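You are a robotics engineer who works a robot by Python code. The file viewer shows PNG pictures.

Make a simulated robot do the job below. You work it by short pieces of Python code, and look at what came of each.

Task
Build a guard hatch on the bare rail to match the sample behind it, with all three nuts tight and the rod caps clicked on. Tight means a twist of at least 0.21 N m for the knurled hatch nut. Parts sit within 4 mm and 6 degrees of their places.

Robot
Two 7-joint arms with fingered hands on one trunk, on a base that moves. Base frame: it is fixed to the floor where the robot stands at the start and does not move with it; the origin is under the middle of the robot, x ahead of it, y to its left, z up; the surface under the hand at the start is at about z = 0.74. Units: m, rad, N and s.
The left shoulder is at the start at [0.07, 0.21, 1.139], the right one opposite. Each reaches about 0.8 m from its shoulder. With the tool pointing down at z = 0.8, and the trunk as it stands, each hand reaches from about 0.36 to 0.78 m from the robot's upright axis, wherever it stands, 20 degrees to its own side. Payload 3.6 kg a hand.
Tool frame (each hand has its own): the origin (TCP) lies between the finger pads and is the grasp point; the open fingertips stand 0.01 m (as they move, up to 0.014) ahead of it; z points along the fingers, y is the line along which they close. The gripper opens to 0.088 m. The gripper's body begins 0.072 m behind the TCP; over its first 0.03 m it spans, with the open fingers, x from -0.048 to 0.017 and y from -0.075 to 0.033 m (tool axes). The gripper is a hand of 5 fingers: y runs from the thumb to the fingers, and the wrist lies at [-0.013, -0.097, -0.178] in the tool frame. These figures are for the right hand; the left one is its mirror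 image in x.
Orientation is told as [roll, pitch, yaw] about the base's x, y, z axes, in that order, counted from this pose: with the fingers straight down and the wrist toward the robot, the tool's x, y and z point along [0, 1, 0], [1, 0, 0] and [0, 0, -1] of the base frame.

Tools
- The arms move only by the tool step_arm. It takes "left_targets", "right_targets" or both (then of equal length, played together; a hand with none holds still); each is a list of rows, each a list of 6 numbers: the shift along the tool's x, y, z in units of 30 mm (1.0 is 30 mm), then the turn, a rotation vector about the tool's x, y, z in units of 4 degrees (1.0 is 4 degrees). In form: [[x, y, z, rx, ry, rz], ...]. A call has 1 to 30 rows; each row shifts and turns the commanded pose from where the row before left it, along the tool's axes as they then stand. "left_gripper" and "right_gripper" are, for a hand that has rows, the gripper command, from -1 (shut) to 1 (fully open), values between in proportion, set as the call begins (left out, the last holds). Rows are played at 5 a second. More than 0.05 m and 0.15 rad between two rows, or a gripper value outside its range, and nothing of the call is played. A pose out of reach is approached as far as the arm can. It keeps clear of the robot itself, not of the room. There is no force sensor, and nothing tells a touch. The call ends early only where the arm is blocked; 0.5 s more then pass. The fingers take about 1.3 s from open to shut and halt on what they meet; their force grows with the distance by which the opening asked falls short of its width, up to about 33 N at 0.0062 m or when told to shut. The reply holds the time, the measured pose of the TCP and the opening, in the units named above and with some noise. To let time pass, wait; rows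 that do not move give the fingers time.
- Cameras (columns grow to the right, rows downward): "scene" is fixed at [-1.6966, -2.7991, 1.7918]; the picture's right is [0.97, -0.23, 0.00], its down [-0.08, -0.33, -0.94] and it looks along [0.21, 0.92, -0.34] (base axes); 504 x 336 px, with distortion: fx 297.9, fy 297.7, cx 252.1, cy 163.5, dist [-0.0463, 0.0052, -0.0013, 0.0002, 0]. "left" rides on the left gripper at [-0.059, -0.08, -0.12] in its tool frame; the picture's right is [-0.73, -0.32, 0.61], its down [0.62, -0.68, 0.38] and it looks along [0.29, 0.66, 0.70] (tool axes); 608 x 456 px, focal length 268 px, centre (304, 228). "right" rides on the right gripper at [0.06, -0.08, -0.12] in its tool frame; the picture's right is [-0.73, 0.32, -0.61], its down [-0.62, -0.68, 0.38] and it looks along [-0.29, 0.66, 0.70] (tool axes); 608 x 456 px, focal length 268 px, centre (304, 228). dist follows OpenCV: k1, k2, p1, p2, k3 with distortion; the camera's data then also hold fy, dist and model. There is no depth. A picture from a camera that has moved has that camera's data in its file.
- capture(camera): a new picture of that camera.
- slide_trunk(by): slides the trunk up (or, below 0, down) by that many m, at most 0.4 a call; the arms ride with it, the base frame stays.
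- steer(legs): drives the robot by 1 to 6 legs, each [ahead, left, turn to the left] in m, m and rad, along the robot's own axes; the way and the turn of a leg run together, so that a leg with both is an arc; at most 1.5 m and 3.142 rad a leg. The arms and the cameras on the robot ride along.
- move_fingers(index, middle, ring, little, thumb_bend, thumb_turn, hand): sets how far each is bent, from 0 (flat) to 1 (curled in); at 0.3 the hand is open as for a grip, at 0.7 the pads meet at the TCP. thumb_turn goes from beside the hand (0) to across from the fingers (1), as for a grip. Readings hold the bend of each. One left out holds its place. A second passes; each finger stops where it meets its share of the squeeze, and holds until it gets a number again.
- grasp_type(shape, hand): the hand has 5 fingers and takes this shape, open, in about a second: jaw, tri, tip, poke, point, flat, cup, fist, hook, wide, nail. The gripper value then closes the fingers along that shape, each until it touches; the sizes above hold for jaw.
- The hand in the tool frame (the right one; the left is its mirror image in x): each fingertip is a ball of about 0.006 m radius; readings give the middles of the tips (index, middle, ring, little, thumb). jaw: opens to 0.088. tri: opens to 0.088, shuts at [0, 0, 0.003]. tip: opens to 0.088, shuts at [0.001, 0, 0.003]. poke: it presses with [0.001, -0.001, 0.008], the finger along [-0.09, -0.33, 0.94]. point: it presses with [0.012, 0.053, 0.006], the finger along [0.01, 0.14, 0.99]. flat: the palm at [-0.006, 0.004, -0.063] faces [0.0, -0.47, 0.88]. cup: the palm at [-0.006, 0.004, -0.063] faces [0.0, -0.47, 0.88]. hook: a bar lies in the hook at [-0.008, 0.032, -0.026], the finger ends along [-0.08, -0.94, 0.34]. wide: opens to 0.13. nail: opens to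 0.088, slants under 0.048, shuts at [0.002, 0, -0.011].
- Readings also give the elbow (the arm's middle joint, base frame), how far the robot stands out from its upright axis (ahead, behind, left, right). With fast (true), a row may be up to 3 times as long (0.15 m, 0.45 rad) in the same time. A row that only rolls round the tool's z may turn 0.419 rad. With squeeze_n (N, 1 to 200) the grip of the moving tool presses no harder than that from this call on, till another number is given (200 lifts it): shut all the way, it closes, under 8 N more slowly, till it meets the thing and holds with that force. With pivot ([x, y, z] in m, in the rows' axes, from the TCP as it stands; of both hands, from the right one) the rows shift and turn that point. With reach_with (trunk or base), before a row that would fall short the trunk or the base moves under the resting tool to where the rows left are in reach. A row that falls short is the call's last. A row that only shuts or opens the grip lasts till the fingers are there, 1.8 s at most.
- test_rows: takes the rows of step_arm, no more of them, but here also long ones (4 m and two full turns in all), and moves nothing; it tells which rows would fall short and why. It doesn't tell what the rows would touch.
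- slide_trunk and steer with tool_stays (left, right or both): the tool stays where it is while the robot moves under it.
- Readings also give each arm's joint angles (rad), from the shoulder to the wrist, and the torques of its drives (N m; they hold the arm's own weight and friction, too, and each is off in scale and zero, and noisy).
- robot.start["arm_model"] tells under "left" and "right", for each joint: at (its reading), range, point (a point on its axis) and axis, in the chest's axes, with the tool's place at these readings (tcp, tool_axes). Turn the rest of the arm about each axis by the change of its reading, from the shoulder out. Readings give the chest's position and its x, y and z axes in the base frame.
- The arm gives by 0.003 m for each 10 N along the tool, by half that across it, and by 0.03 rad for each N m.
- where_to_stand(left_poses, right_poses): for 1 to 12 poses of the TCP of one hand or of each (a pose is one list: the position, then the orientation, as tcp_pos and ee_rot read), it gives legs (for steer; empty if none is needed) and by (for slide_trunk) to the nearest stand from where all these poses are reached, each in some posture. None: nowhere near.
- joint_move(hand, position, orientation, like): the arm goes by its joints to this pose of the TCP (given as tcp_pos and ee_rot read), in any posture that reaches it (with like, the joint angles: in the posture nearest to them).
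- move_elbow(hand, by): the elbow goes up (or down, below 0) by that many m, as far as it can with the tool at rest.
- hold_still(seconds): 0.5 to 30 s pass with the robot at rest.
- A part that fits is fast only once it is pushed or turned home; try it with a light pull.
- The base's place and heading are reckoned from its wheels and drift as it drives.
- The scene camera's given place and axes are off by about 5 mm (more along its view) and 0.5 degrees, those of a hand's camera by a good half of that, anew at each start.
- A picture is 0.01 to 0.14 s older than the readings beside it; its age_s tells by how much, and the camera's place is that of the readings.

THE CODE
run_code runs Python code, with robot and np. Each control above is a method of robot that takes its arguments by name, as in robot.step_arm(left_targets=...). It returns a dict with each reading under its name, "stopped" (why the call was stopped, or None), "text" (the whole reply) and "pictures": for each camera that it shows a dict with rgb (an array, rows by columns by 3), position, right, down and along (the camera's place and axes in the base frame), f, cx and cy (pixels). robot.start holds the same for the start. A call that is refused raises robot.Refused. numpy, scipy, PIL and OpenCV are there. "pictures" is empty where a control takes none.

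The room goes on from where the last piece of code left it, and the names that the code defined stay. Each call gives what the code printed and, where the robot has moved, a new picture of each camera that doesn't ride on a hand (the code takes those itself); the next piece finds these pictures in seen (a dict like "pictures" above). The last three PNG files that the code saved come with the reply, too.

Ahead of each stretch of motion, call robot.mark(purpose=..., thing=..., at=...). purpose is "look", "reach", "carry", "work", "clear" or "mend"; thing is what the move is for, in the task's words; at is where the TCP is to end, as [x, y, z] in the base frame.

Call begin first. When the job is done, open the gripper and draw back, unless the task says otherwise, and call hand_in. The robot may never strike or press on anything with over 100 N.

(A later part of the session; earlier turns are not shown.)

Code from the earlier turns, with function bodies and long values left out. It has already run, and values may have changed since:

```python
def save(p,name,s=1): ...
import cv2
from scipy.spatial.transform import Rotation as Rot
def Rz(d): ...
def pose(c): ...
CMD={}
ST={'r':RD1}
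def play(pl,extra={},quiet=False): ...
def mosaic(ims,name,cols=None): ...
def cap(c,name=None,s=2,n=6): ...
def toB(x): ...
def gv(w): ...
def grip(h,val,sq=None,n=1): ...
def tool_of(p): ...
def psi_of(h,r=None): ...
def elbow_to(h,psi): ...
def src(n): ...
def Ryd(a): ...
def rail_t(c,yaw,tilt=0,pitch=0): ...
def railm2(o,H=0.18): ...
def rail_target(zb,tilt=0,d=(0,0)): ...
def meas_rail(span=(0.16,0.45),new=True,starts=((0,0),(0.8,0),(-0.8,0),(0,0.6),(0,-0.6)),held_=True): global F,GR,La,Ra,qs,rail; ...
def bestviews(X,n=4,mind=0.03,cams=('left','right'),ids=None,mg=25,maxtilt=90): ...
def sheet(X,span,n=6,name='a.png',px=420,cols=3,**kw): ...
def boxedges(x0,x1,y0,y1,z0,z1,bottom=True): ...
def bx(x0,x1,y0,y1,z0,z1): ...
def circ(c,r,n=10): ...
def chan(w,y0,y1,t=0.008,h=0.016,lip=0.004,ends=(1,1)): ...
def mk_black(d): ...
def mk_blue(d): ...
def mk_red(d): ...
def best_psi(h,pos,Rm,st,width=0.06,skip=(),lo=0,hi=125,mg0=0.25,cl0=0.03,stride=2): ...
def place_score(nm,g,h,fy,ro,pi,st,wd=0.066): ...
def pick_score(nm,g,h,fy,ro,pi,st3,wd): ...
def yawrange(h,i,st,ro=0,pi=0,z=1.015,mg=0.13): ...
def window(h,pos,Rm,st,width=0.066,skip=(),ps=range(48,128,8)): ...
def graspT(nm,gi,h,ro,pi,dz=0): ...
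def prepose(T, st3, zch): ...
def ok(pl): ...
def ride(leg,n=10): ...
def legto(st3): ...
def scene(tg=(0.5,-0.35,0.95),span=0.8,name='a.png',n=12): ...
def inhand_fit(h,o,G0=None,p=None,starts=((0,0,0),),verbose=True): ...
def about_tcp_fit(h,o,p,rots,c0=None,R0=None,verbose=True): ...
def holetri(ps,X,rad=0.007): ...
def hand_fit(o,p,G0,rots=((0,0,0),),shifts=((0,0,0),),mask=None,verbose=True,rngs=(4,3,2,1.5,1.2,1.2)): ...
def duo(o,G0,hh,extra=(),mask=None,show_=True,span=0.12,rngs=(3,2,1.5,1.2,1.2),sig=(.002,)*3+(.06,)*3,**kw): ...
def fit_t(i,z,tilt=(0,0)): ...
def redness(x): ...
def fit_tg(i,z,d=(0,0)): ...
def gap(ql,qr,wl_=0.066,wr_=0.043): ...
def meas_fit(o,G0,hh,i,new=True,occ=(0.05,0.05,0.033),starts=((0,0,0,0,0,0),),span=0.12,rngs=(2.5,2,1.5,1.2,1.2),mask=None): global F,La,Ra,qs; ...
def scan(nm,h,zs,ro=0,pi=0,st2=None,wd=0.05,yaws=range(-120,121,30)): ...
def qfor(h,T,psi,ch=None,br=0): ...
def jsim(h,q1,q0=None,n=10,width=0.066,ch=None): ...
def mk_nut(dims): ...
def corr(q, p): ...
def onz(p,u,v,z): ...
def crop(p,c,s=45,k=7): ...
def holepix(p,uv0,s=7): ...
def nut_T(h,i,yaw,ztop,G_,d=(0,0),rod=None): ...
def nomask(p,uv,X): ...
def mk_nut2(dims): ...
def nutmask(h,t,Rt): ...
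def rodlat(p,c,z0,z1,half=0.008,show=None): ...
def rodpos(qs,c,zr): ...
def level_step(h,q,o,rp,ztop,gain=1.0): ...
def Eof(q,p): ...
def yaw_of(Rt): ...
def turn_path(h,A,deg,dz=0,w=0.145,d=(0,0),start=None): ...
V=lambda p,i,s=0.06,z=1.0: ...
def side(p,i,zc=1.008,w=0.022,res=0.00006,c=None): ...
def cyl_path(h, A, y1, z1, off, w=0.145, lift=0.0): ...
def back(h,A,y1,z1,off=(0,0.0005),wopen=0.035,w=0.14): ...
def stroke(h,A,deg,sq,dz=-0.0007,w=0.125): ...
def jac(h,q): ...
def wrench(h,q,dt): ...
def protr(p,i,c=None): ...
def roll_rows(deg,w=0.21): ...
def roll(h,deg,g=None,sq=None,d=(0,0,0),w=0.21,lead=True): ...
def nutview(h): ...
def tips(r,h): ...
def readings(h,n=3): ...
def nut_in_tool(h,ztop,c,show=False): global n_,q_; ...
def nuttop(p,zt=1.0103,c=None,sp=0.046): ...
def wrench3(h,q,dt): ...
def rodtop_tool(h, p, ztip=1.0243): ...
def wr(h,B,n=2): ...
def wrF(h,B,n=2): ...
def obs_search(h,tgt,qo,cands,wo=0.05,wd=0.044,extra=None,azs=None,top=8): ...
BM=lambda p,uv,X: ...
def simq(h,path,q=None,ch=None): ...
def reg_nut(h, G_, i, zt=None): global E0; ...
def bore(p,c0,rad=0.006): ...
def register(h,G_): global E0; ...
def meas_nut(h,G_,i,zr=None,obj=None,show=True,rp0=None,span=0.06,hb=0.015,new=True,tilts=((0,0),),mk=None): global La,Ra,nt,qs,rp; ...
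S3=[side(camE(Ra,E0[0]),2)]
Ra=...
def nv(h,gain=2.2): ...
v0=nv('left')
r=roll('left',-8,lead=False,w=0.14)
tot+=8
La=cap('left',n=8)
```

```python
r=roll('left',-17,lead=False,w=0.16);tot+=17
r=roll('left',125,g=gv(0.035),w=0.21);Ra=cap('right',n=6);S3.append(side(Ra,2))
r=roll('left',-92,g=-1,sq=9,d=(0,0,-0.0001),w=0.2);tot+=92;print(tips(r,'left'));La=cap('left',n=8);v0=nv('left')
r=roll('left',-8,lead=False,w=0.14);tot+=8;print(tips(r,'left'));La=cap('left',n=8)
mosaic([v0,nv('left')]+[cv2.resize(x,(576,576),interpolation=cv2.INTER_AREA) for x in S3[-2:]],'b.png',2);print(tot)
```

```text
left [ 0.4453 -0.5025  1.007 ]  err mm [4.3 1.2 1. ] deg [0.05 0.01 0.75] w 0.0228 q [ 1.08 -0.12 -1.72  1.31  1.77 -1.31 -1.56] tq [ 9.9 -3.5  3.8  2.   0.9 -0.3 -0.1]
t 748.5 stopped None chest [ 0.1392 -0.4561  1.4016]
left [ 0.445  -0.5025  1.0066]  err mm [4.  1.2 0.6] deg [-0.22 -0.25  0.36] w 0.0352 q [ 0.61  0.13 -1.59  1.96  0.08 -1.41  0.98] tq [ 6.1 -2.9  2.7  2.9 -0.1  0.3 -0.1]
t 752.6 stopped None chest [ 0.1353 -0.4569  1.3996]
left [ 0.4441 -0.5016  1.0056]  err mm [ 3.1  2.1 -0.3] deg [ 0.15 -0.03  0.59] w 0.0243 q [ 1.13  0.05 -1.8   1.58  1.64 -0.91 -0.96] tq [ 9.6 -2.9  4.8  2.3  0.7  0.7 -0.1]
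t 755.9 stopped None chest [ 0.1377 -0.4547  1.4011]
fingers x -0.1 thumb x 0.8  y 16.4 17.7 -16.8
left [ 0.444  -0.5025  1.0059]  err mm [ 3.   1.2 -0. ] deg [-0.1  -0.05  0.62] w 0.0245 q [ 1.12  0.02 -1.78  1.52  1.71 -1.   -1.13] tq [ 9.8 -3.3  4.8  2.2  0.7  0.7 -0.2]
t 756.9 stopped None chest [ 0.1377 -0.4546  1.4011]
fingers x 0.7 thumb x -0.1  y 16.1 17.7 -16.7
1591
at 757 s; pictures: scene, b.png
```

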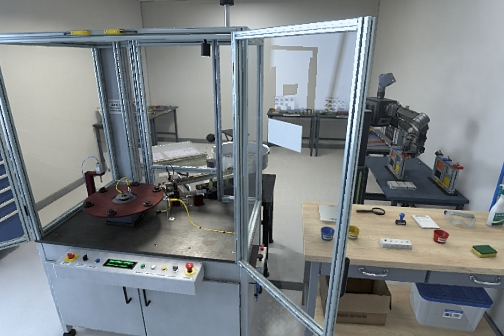

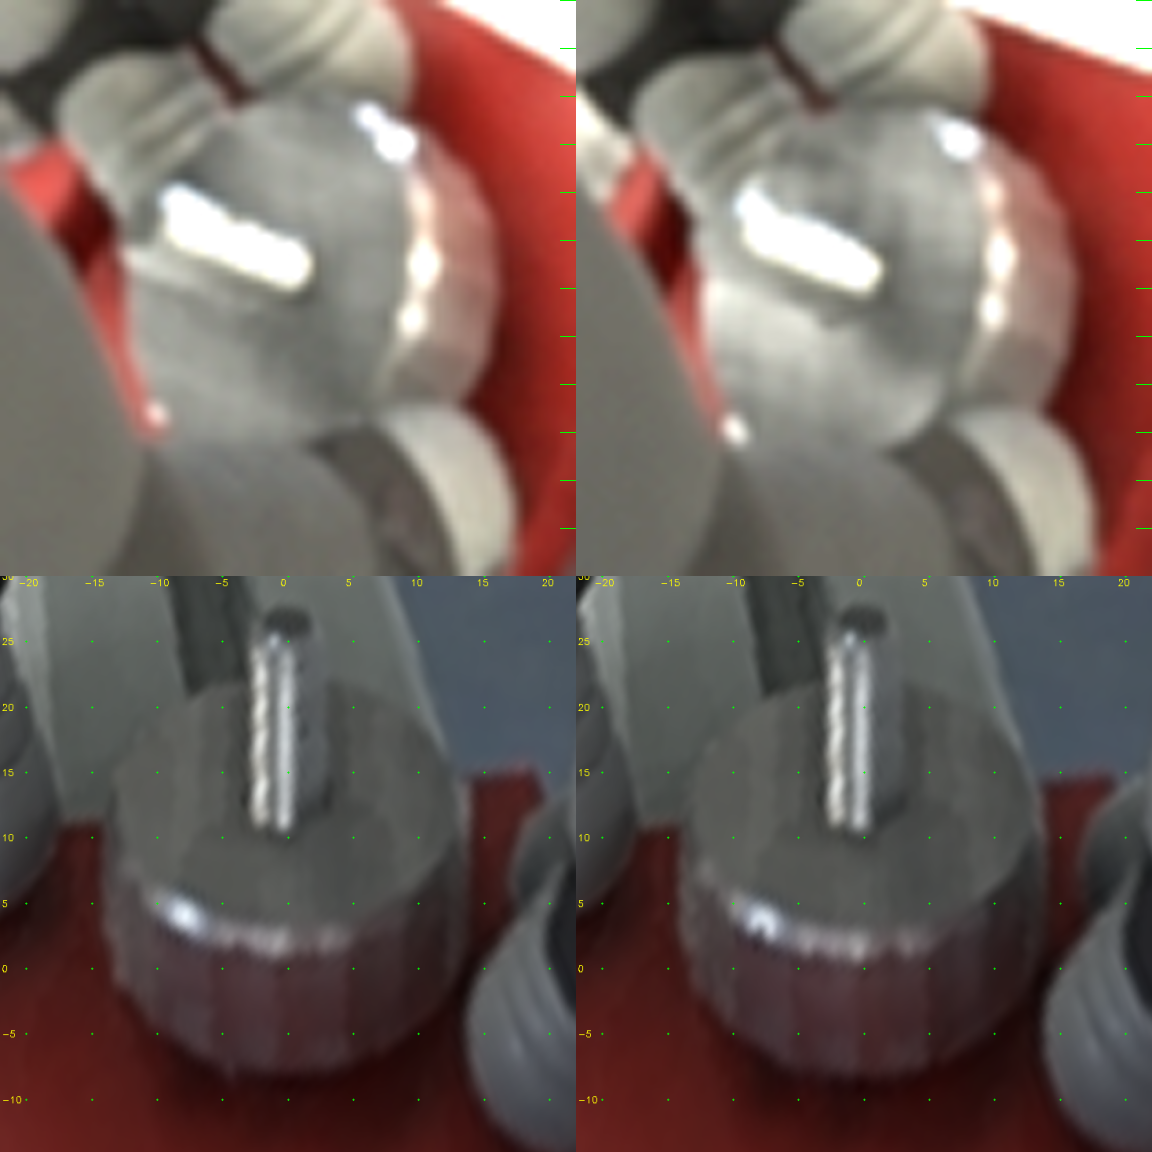

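```python
def yawerr(h):
    Rt=pose(h)[1];return np.degrees(Rot.from_matrix(Rt@CMD[h][1].T).as_rotvec())[2]
def tstep(h,deg,d=(0,0,0)):
    p0,R0_=CMD[h];r=play({h:[(p0+np.array(d)*t,Rz(deg*t)@R0_) for t in(0,0.5,1)]});print('   ',tips(r,h),'yaw err %.2f'%np.mean([yawerr(h) for i in range(4)]));return r
VV=[]
r=grip('left',-1,sq=200);La=cap('left',n=6);VV.append(nv('left'));print(tips(r,'left'))
for k in range(4):
    T=np.array(r['left_fingertips'])*1e3
    if abs(T[0,1]-T[1,1])>5 or abs(T[4,0])>3.5: break
    r=tstep('left',-6);La=cap('left',n=6);VV.append(nv('left'))
mosaic(VV,'b.png',3)
```

```text
left [ 0.4424 -0.4994  1.0051]  err mm [ 1.4  4.3 -0.8] deg [ 0.01 -0.    0.5 ] w 0.0181 q [ 1.12  0.02 -1.78  1.51  1.71 -1.   -1.13] tq [10.1 -5.4  5.4  1.7  0.8  2.3 -0.2]
t 757.6 stopped None chest [ 0.1362 -0.4543  1.4012]
[[-0.0079, 0.014, 0.0014], [0.0139, 0.0138, 0.0024], [0.0206, -0.0041, -0.0546], [0.0314, -0.0052, -0.0591], [0.001, -0.0149, 0.0023]] [0.64, 0.63, 1.0, 1.0, 0.6, 1.0]
fingers x 3.0 thumb x 1.0  y 14.0 13.8 -14.9
left [ 0.4414 -0.501   1.0058]  err mm [ 0.4  2.7 -0.1] deg [ 0.05 -0.1   0.63] w 0.017 q [ 1.12 -0.01 -1.77  1.47  1.74 -1.06 -1.24] tq [10.7 -3.9  5.6  1.3  0.4  2.  -0.2]
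t 758.7 stopped None chest [ 0.1363 -0.4543  1.3999]
    fingers x -1.7 thumb x -0.6  y 12.9 16.4 -16.0 yaw err 0.63
left [ 0.443  -0.4983  1.0071]  err mm [2.  5.4 1.2] deg [0.03 0.03 0.5 ] w 0.0172 q [ 1.1  -0.04 -1.74  1.42  1.76 -1.16 -1.35] tq [11.2 -5.1  6.2  1.7  0.6  3.2 -0.3]
t 759.7 stopped None chest [ 0.1356 -0.455   1.3997]
    fingers x 3.2 thumb x 0.3  y 11.8 15.3 -15.4 yaw err 0.50
left [ 0.4429 -0.4977  1.0057]  err mm [ 1.9  6.  -0.2] deg [ 0.08 -0.05  0.37] w 0.0173 q [ 1.1  -0.08 -1.74  1.37  1.78 -1.23 -1.46] tq [10.6 -6.6  6.2  2.   0.8  3.  -0.3]
t 760.8 stopped None chest [ 0.136  -0.4531  1.4001]
    fingers x 3.2 thumb x 0.3  y 11.8 15.3 -15.4 yaw err 0.37
left [ 0.4426 -0.4971  1.0065]  err mm [1.6 6.6 0.6] deg [ 0.13 -0.14  0.62] w 0.0161 q [ 1.1  -0.11 -1.74  1.33  1.79 -1.29 -1.55] tq [10.4 -7.6  6.3  2.2  0.9  3.7 -0.5]
t 761.7 stopped None chest [ 0.1359 -0.4528  1.4001]
    fingers x -1.3 thumb x 0.7  y 12.1 17.2 -15.0 yaw err 0.62
at 762 s; pictures: scene, b.png
```

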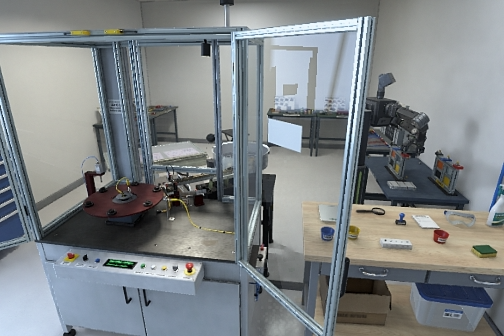

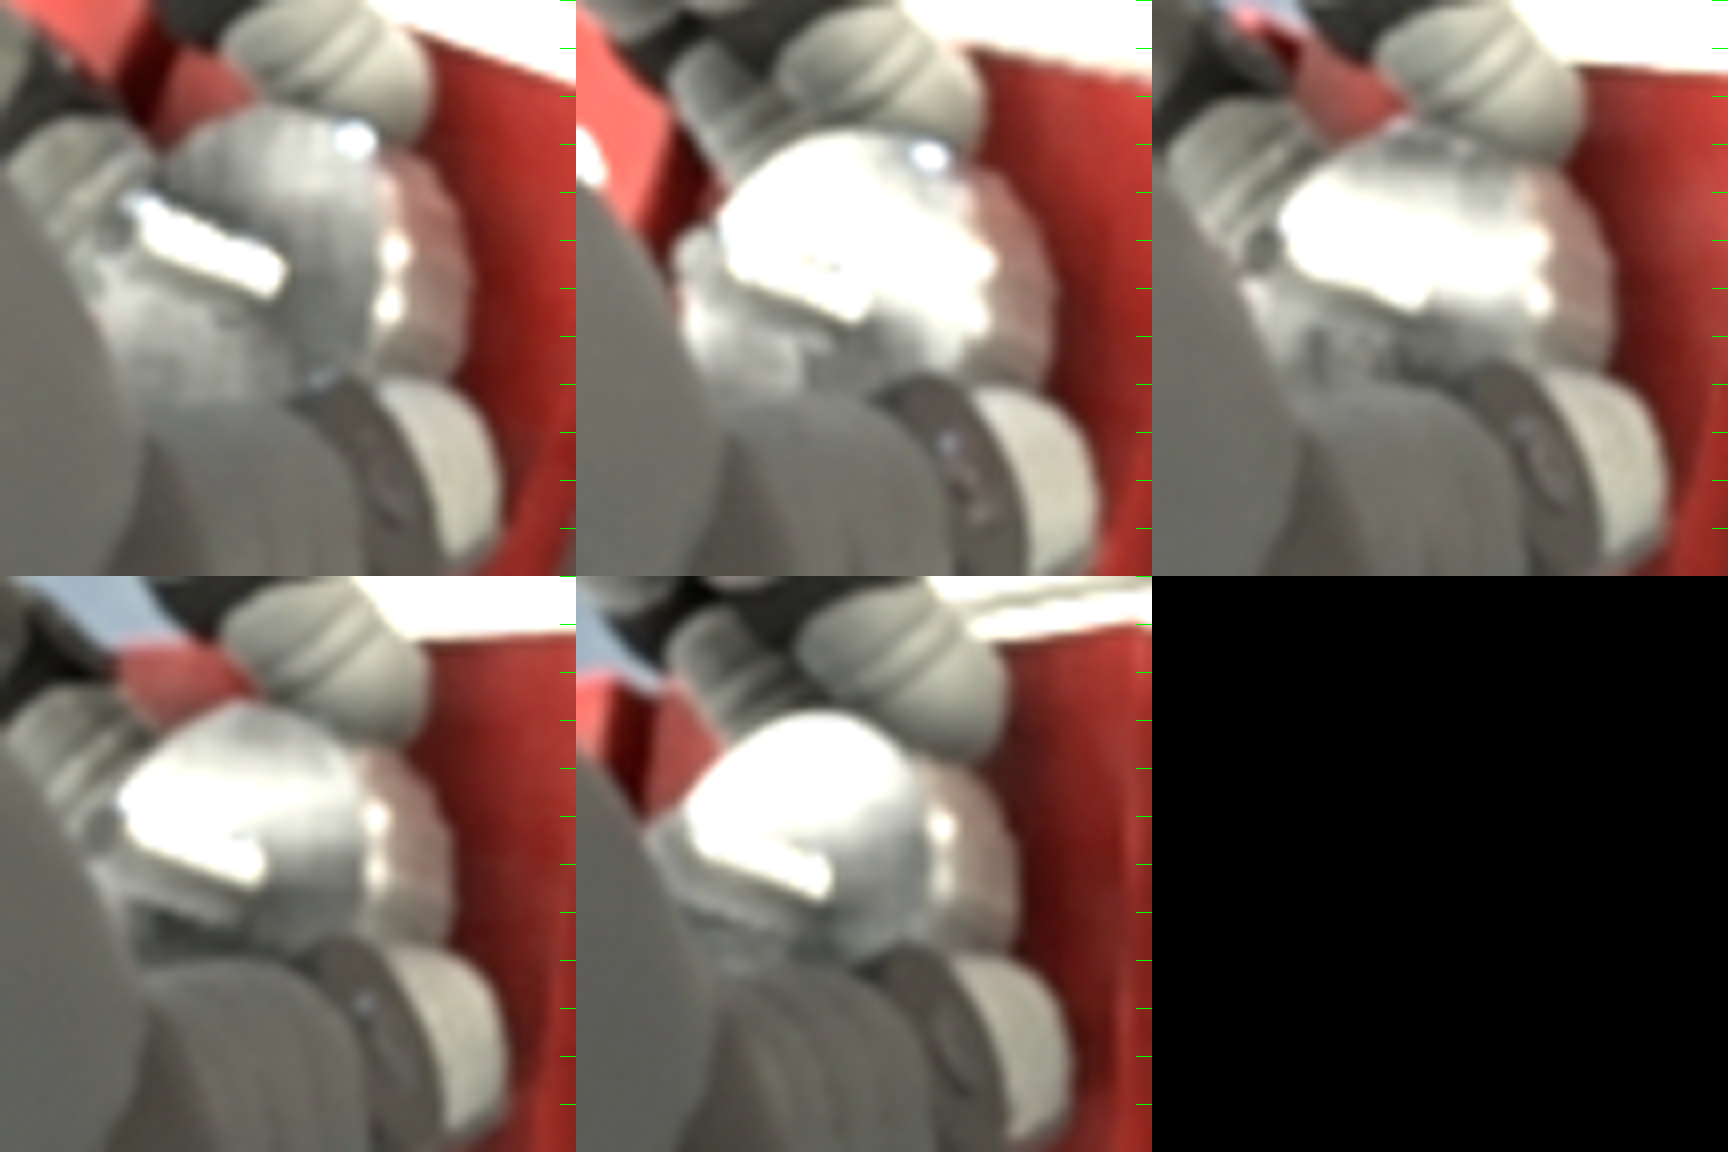

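```python
r=grip('left',gv(0.035));Bend3=readings('left',2);print(Bend3[0],yawerr('left'))
r=roll('left',52,lead=False,w=0.18);r=roll('left',-4,lead=False,w=0.1)
La=cap('left',n=8);t,Rt=tool_of(La);print(t,yaw_of(Rt),yawerr('left'))
mosaic([side(La,2,zc=1.012,c=t),nv('left')],'b.png')
```

```text
left [ 0.4438 -0.5034  1.0065]  err mm [2.8 0.3 0.6] deg [ 0.15 -0.27  0.38] w 0.0352 q [ 1.1  -0.12 -1.74  1.32  1.79 -1.29 -1.55] tq [10.2 -2.4  4.   1.1  0.5 -0.1 -0.1]
t 763.4 stopped None chest [ 0.1367 -0.4569  1.4001]
[[-0.0076, 0.0238, 0.0042], [0.0068, 0.0239, 0.0025], [0.0211, -0.0056, -0.047], [0.0308, -0.0058, -0.0535], [-0.0006, -0.0251, 0.0033]] [0.54, 0.54, 0.95, 0.97, 0.54, 1.0]
[10.375 -2.105  4.     1.04   0.465 -0.11  -0.07 ] 0.36916118935707637
left [ 0.4445 -0.5041  1.0065]  err mm [ 3.5 -0.4  0.6] deg [-0.01 -0.04  0.39] w 0.0346 q [ 1.    0.15 -1.69  1.72  1.25 -0.88 -0.48] tq [ 9.3 -0.7  3.5  1.8  0.2  0.6 -0. ]
t 765.8 stopped None chest [ 0.1363 -0.4566  1.3998]
left [ 0.4454 -0.5039  1.0066]  err mm [ 4.4 -0.2  0.7] deg [-0.01 -0.27  0.41] w 0.0336 q [ 1.    0.14 -1.69  1.7   1.32 -0.89 -0.58] tq [10.6 -1.5  4.1  1.7  0.4  0.4 -0.2]
t 766.6 stopped None chest [ 0.1365 -0.4567  1.3998]
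[ 0.4454 -0.5039  1.0066] -100.58900078504685 0.4108941070888365
at 767 s; pictures: scene, b.png
```

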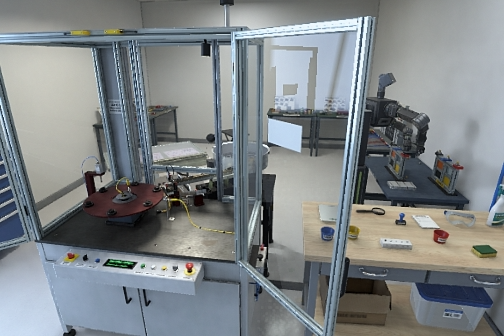

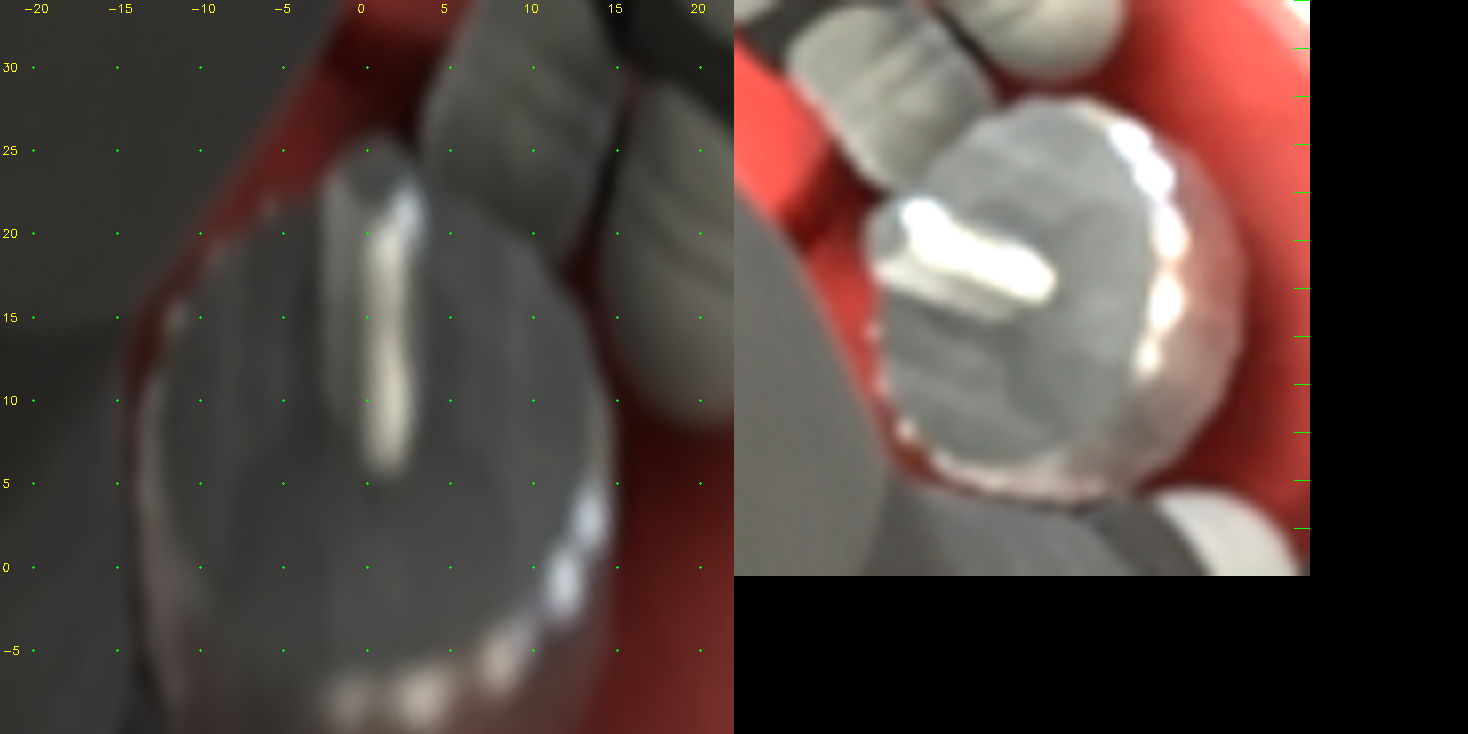

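```python
r=tstep('left',-2,(0,0,-0.001));B3=readings('left',2);print(B3[0])
VV=[]
r=grip('left',-1,sq=200);La=cap('left',n=6);VV.append(nv('left',1.8));print(tips(r,'left'));wr('left',B3,1)
for k in range(5):
    T=np.array(r['left_fingertips'])*1e3
    if abs(T[0,1]-T[1,1])>5 or abs(T[4,0])>3.5: break
    r=tstep('left',-7);x,_=wr('left',B3,1);La=cap('left',n=6);VV.append(nv('left',1.8))
    if yawerr('left')>1.15 or np.hypot(x[0],x[1])>13: break
mosaic(VV,'b.png',3)
```

```text
left [ 0.4447 -0.5011  1.0057]  err mm [3.7 2.6 0.8] deg [-0.08 -0.27  0.53] w 0.0341 q [ 1.    0.13 -1.69  1.68  1.35 -0.9  -0.63] tq [10.  -1.2  3.7  1.6  0.3  0.3 -0.1]
t 767.3 stopped None chest [ 0.1359 -0.4572  1.3997]
    fingers x -0.1 thumb x 0.3  y 23.8 22.5 -23.1 yaw err 0.53
[ 9.73  -1.29   3.955  1.625  0.335  0.465 -0.07 ]
left [ 0.4429 -0.5033  1.0046]  err mm [ 1.9  0.4 -0.3] deg [-0.05 -0.09  0.3 ] w 0.0185 q [ 1.    0.13 -1.69  1.68  1.35 -0.9  -0.63] tq [11.2 -1.2  5.3  1.  -0.2  2.  -0.1]
t 769.1 stopped None chest [ 0.1352 -0.4564  1.4001]
[[-0.008, 0.013, 0.003], [0.0085, 0.0159, 0.0028], [0.0206, -0.0055, -0.0484], [0.0301, -0.0059, -0.0534], [0.0004, -0.0157, 0.002]] [0.64, 0.61, 0.97, 0.98, 0.6, 1.0]
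fingers x 0.2 thumb x 0.4  y 13.0 15.9 -15.7
  F [ 5.25 -5.73 -1.06] Mz 0.13 dtq wrist [-0.52  1.48 -0.07] fing x 0.2 thumb x 0.4 y 13.0 15.9 -15.7
left [ 0.4425 -0.5029  1.0057]  err mm [1.5 0.8 0.8] deg [-0.07  0.11  0.31] w 0.0156 q [ 1.01  0.1  -1.69  1.63  1.46 -0.96 -0.81] tq [11.4 -1.1  5.7  0.8 -0.2  1.6 -0.2]
t 770.2 stopped None chest [ 0.1365 -0.4554  1.4   ]
    fingers x 2.6 thumb x -3.1  y 12.5 14.5 -15.6 yaw err 0.31
  F [ 4.94 -3.49  0.24] Mz -0.01 dtq wrist [-0.5   1.12 -0.18] fing x 2.6 thumb x -3.1 y 12.5 14.5 -15.6
left [ 0.4374 -0.501   1.0058]  err mm [-3.6  2.7  0.9] deg [0.37 0.29 0.62] w 0.016 q [ 1.02  0.07 -1.68  1.58  1.53 -1.02 -0.95] tq [14.1 -2.8  8.  -0.3 -0.9  4.5 -0.5]
t 771.4 stopped None chest [ 0.1336 -0.4566  1.3998]
    fingers x 2.4 thumb x -0.9  y 11.9 15.4 -15.7 yaw err 0.62
  F [ 13.93 -14.87  -1.99] Mz 0.16 dtq wrist [-1.24  4.06 -0.42] fing x 2.4 thumb x -0.9 y 11.9 15.4 -15.7
at 771 s; pictures: scene, b.png
```

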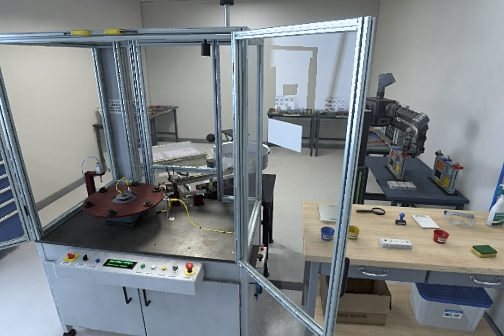

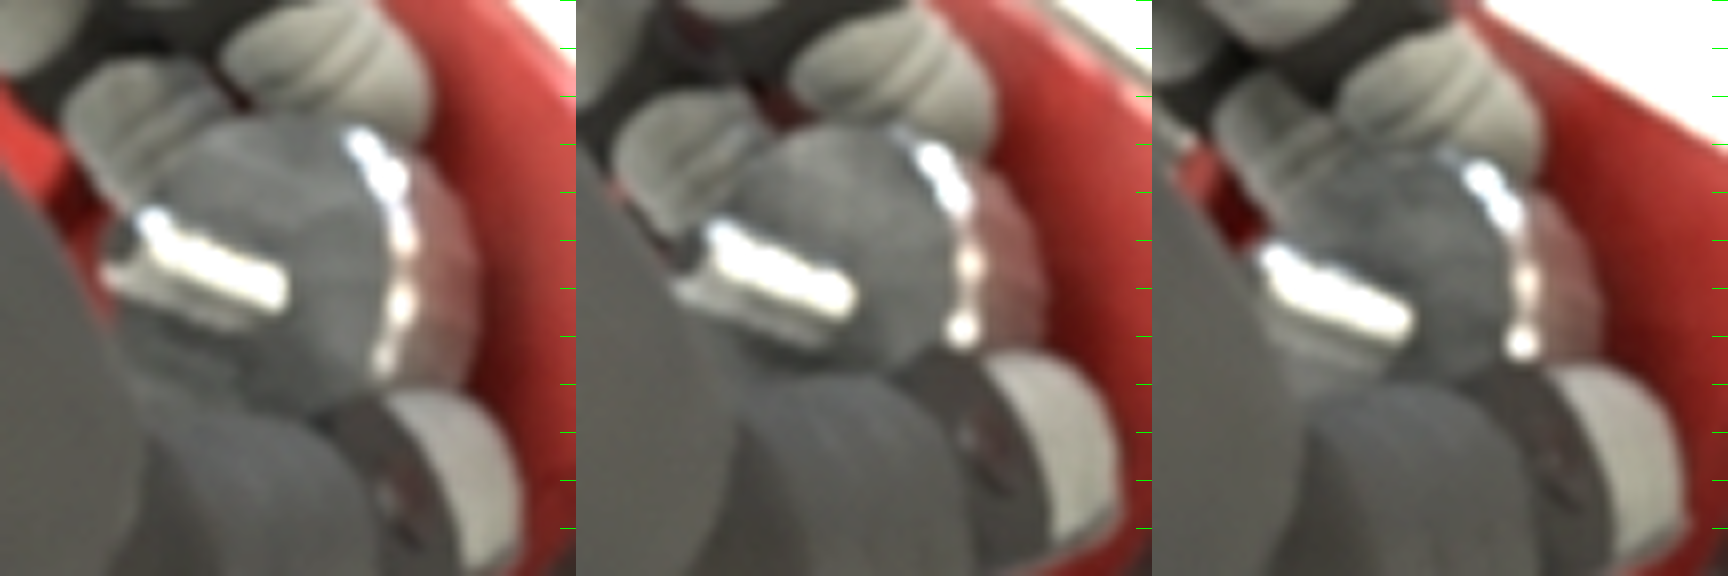

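```python
La=cap('left');Ra=cap('right')
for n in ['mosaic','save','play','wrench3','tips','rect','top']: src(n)
save(La,'l.png',2)
a=nv('left');b=side(La,2,zc=1.012);c=side(Ra,2,zc=1.012)
mosaic([a,b,c],'m.png') if False else None
print(a.shape,getattr(b,'shape',type(b)))
```

```text
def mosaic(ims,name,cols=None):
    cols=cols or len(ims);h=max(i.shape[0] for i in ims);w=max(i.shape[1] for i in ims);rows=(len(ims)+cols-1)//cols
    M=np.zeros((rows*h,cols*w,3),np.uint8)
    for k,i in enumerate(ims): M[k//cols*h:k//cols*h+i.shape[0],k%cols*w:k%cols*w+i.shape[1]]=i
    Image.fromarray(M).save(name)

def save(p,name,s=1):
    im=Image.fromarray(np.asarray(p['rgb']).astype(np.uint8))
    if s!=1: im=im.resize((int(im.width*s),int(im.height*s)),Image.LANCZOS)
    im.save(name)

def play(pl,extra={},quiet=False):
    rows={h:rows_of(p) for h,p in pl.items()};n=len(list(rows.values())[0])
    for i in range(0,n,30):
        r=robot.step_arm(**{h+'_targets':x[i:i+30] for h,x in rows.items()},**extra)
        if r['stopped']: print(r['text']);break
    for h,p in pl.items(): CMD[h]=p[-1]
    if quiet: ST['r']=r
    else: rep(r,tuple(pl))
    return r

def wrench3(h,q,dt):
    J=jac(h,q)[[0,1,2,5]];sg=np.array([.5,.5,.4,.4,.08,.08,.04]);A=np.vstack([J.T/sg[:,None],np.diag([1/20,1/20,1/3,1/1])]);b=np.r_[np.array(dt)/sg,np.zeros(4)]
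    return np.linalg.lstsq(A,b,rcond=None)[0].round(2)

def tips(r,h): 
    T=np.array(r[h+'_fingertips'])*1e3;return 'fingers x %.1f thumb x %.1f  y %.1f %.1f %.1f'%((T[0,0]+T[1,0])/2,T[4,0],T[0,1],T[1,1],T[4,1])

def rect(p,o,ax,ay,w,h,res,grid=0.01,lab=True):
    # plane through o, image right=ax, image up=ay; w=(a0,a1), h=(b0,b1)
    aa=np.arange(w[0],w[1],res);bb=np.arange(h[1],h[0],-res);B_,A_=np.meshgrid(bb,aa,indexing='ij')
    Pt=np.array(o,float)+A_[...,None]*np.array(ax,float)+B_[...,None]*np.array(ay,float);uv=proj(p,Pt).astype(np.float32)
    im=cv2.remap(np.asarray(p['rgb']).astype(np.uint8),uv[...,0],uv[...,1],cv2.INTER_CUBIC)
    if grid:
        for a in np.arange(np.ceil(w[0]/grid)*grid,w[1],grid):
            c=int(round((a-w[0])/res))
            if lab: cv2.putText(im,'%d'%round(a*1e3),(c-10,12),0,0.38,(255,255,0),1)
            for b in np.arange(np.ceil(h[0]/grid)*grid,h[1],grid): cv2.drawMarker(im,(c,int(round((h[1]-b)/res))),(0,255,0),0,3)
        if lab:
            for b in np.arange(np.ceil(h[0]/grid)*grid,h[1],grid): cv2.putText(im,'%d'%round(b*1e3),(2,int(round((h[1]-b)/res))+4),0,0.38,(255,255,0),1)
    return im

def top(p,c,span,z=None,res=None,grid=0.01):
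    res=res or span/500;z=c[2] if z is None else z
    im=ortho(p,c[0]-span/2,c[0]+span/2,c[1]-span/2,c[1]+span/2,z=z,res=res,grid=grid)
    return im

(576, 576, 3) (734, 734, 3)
at 771 s; pictures: l.png
```

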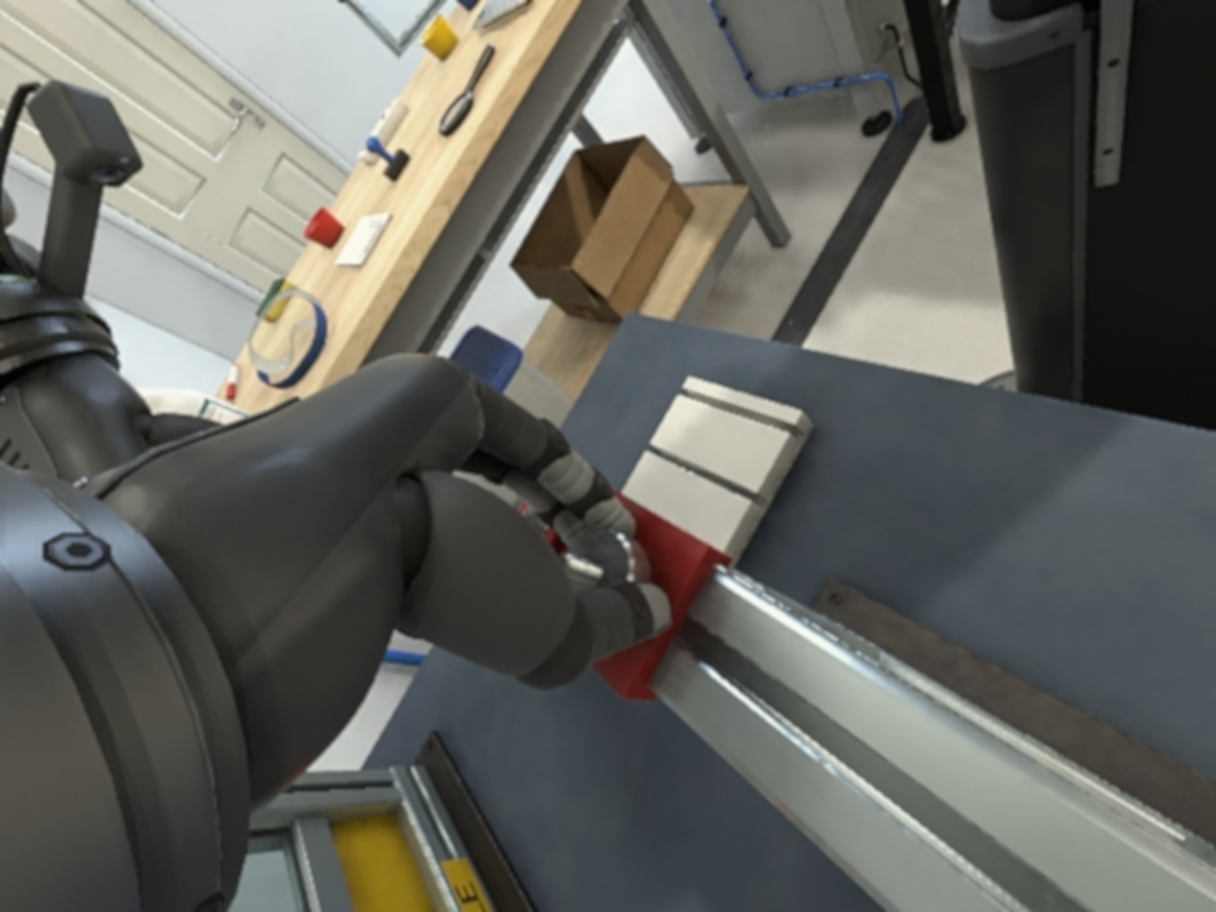

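```python
print(tips(ST['r'],'left'))
robot.mark(purpose='work',thing='knurled hatch nut on the right rod',at=toB([0.441,-0.5037,1.0049]))
r=grip('left',gv(0.035))
La=cap('left');Ra=cap('right')
a2=nv('left');tcp=pose('left')[0]
b2=side(La,2,zc=1.012,c=tcp);c2=side(Ra,2,zc=1.012)
mosaic([a,a2,b2,c,c2],'m.png',cols=3)
print(tcp,yawerr('left'))
```

```text
fingers x 2.4 thumb x -0.9  y 11.9 15.4 -15.7
left [ 0.4432 -0.5034  1.0064]  err mm [2.2 0.3 1.5] deg [ 0.02 -0.06  0.52] w 0.0354 q [ 1.02  0.07 -1.68  1.58  1.53 -1.02 -0.95] tq [ 9.6 -1.4  4.2  1.6  0.4  0.3 -0.1]
t 773.0 stopped None chest [ 0.1369 -0.457   1.3995]
[[-0.0074, 0.0229, 0.0032], [0.0073, 0.0226, 0.003], [0.0213, -0.0058, -0.0491], [0.0314, -0.0059, -0.0534], [0.0004, -0.0237, 0.0017]] [0.54, 0.55, 0.97, 0.98, 0.52, 1.0]
[ 0.4432 -0.5034  1.0064] 0.5249222613771347
at 773 s; pictures: scene
```

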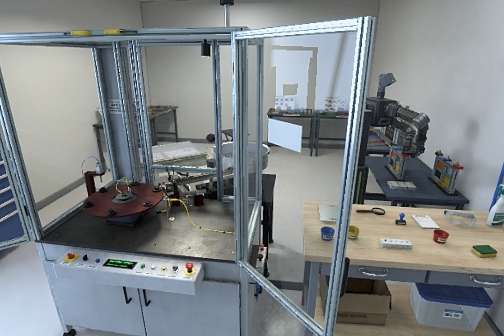

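```python
mosaic([a,a2,b2,c2],'m.png',cols=2)
```

```text
at 773 s; pictures: m.png
```

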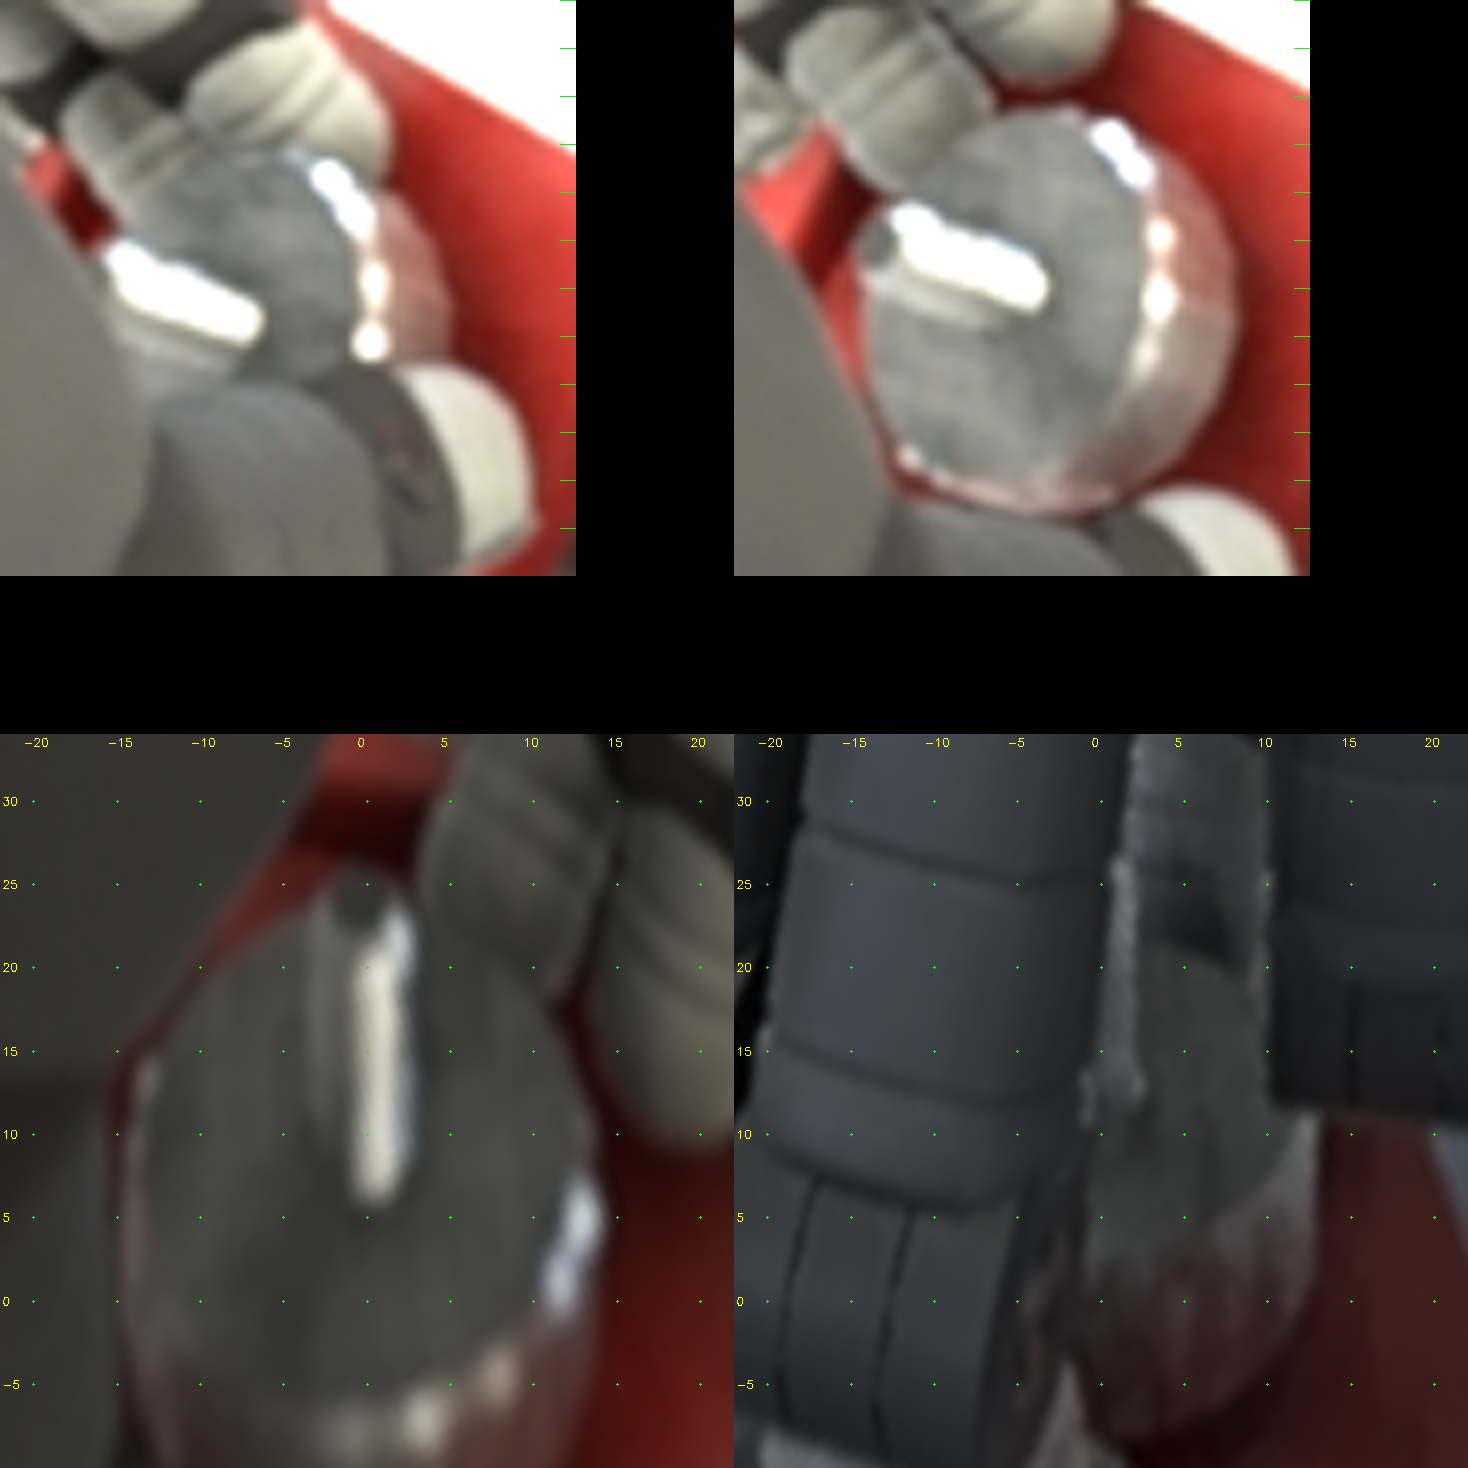

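```python
B4=readings('left',3);y0=np.mean([yawerr('left') for i in range(6)]);print('base yaw err',y0)
robot.mark(purpose='work',thing='knurled hatch nut on the right rod',at=toB([0.441,-0.5037,1.0049]))
r=grip('left',-1,sq=20)
x,T=wr('left',B4);La=cap('left');ims=[nv('left')];print('yawerr',np.mean([yawerr('left') for i in range(4)]))
for k in range(2):
    tstep('left',-7);x,T=wr('left',B4);La=cap('left');ims.append(nv('left'))
    if np.hypot(x[0],x[1])>13: break
mosaic([a2]+ims,'m.png',cols=2)
```

```text
base yaw err 0.4976912220701096
left [ 0.4447 -0.5038  1.0066]  err mm [ 3.7 -0.1  1.7] deg [0.06 0.01 0.58] w 0.0228 q [ 1.02  0.07 -1.68  1.58  1.53 -1.02 -0.96] tq [10.  -1.5  4.1  1.5  0.3  0.1 -0. ]
t 775.5 stopped None chest [ 0.1371 -0.4574  1.3994]
[[-0.0065, 0.0146, 0.0031], [0.0062, 0.0146, 0.0023], [0.0202, -0.0061, -0.0489], [0.0294, -0.0059, -0.0537], [0.0001, -0.0179, 0.0026]] [0.63, 0.62, 0.97, 0.98, 0.58, 1.0]
  F [-0.81  2.73  1.18] Mz -0.03 dtq wrist [ 0.01 -0.53  0.03] fing x -0.5 thumb x 0.1 y 14.1 14.6 -17.9
yawerr 0.6093513561379482
left [ 0.4445 -0.5038  1.0051]  err mm [ 3.5 -0.1  0.2] deg [ 0.19 -0.31  0.63] w 0.0199 q [ 1.04  0.03 -1.69  1.53  1.61 -1.07 -1.09] tq [10.4 -1.6  4.   1.5  0.5 -0.2 -0.1]
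t 777.0 stopped None chest [ 0.1364 -0.4573  1.3977]
    fingers x 0.8 thumb x -2.5  y 13.5 14.2 -18.6 yaw err 0.63
  F [-1.    2.72  2.15] Mz -0.08 dtq wrist [ 0.13 -0.56  0.01] fing x 0.8 thumb x -1.6 y 13.5 14.2 -18.2
left [ 0.4436 -0.5039  1.0063]  err mm [ 2.6 -0.2  1.4] deg [0.12 0.03 0.72] w 0.0194 q [ 1.04 -0.   -1.68  1.47  1.66 -1.14 -1.22] tq [10.8 -1.1  3.6  2.3  0.6 -0.7 -0.2]
t 778.5 stopped None chest [ 0.137  -0.4575  1.3978]
    fingers x 1.2 thumb x -2.0  y 14.3 14.2 -18.0 yaw err 0.72
  F [-2.18  4.73  2.94] Mz -0.27 dtq wrist [ 0.22 -1.13 -0.07] fing x 1.0 thumb x -1.4 y 14.5 14.2 -17.8
at 779 s; pictures: scene, m.png
```

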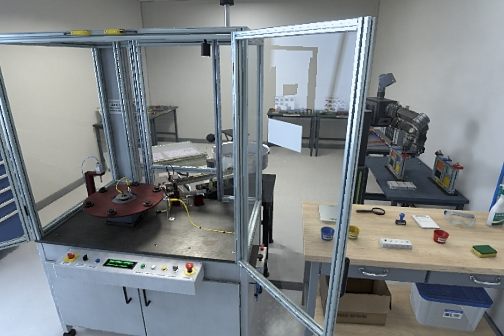

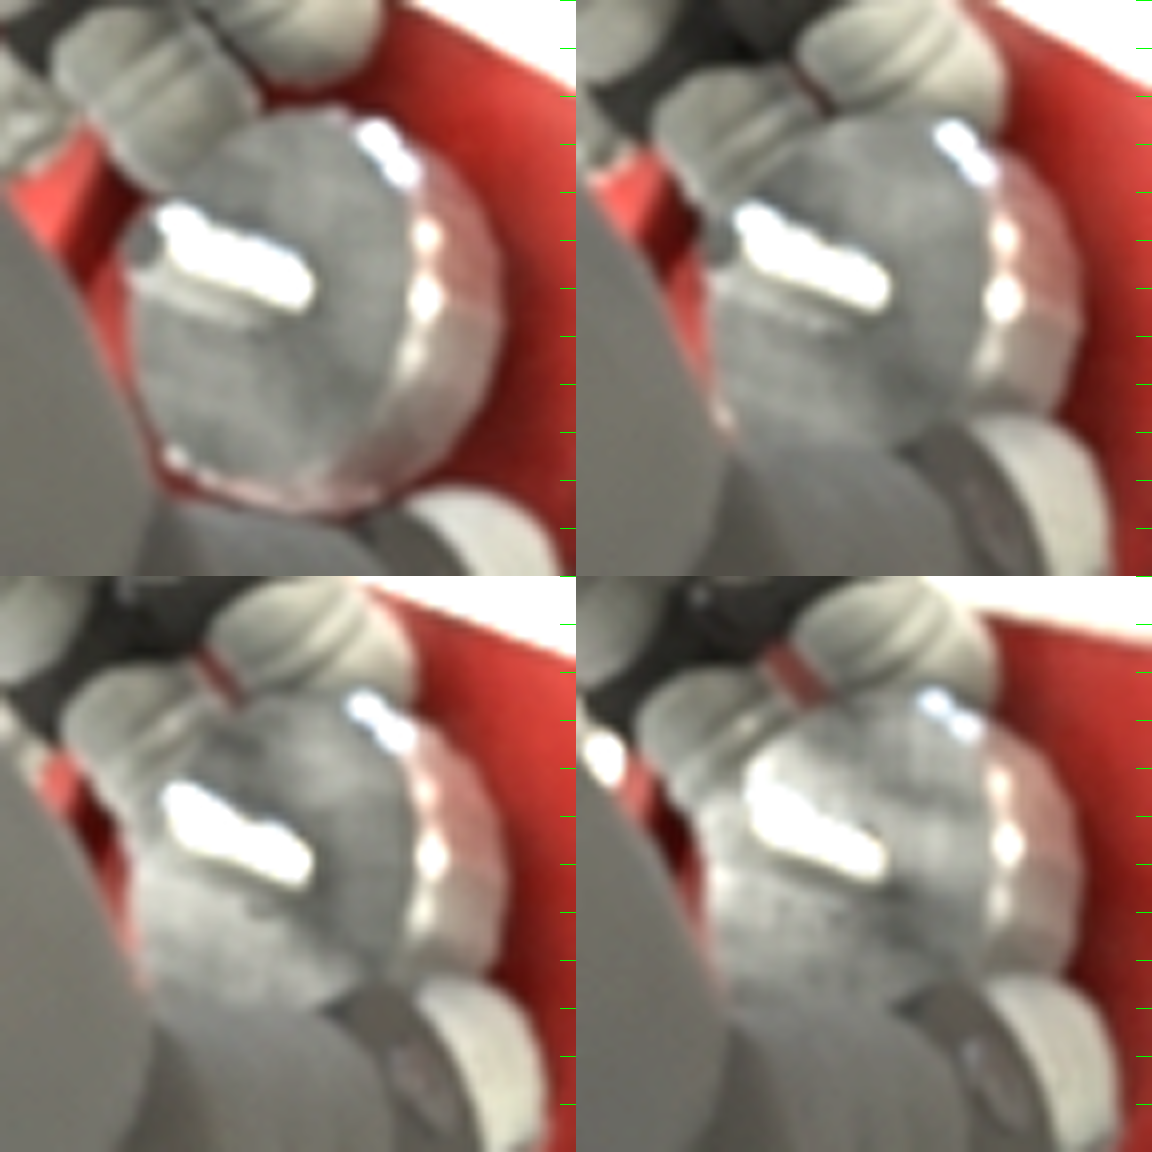

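```python
r=grip('left',-1,sq=200)
x,T=wr('left',B4);La=cap('left');ims=[nv('left')];print('yawerr',np.mean([yawerr('left') for i in range(4)]))
for k in range(3):
    if np.hypot(x[0],x[1])>13: break
    tstep('left',-6);x,T=wr('left',B4);La=cap('left');ims.append(nv('left'))
mosaic(ims,'m.png',cols=2);print(yaw_of(CMD['left'][1]))
```

```text
left [ 0.4403 -0.5017  1.006 ]  err mm [-0.7  2.   1.1] deg [0.13 0.11 0.65] w 0.0179 q [ 1.04 -0.   -1.68  1.47  1.66 -1.15 -1.23] tq [12.  -2.7  5.3  0.8  0.1  1.4 -0.3]
t 779.8 stopped None chest [ 0.1363 -0.4547  1.398 ]
[[-0.0019, 0.0133, 0.0029], [0.0072, 0.0152, 0.0028], [0.0216, -0.0039, -0.0544], [0.0313, -0.0049, -0.0597], [0.0019, -0.0187, 0.0028]] [0.64, 0.63, 1.0, 1.0, 0.6, 1.0]
  F [ 4.5  -3.93  0.88] Mz -0.02 dtq wrist [-0.28  1.17 -0.19] fing x 2.7 thumb x 1.9 y 13.3 15.2 -18.7
yawerr 0.5706422474220952
left [ 0.4419 -0.5029  1.0057]  err mm [0.9 0.8 0.8] deg [0.21 0.11 0.8 ] w 0.0164 q [ 1.04 -0.04 -1.68  1.42  1.69 -1.21 -1.33] tq [11.9 -3.4  5.1  1.3  0.1  2.1 -0.4]
t 781.3 stopped None chest [ 0.1367 -0.4544  1.398 ]
    fingers x -0.3 thumb x 0.3  y 11.0 15.2 -16.9 yaw err 0.80
  F [ 4.23 -6.58 -0.46] Mz -0.08 dtq wrist [-0.16  1.56 -0.29] fing x -0.1 thumb x 0.3 y 11.0 15.0 -16.9
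left [ 0.4428 -0.5009  1.0054]  err mm [1.8 2.8 0.5] deg [ 0.2  -0.05  0.7 ] w 0.0171 q [ 1.05 -0.07 -1.68  1.37  1.71 -1.27 -1.43] tq [10.9 -4.2  4.9  2.   0.5  1.2 -0.2]
t 782.8 stopped None chest [ 0.1361 -0.4543  1.4001]
    fingers x -0.7 thumb x -1.1  y 10.7 14.8 -16.8 yaw err 0.70
  F [ 1.11 -3.49  0.67] Mz -0.09 dtq wrist [ 0.14  0.67 -0.15] fing x -0.7 thumb x -1.1 y 10.7 14.8 -16.8
left [ 0.4431 -0.5011  1.0055]  err mm [2.1 2.6 0.6] deg [ 0.17 -0.15  0.83] w 0.017 q [ 1.05 -0.11 -1.69  1.33  1.73 -1.34 -1.53] tq [11.1 -4.7  4.5  2.1  0.5  1.4 -0.3]
t 784.2 stopped None chest [ 0.1362 -0.4542  1.4001]
    fingers x 0.2 thumb x -2.8  y 13.4 14.8 -15.5 yaw err 0.83
  F [ 2.17 -5.48  0.25] Mz -0.12 dtq wrist [ 0.11  1.1  -0.25] fing x 0.5 thumb x -2.8 y 12.8 14.8 -15.5
-149.0
at 785 s; pictures: scene, m.png
```

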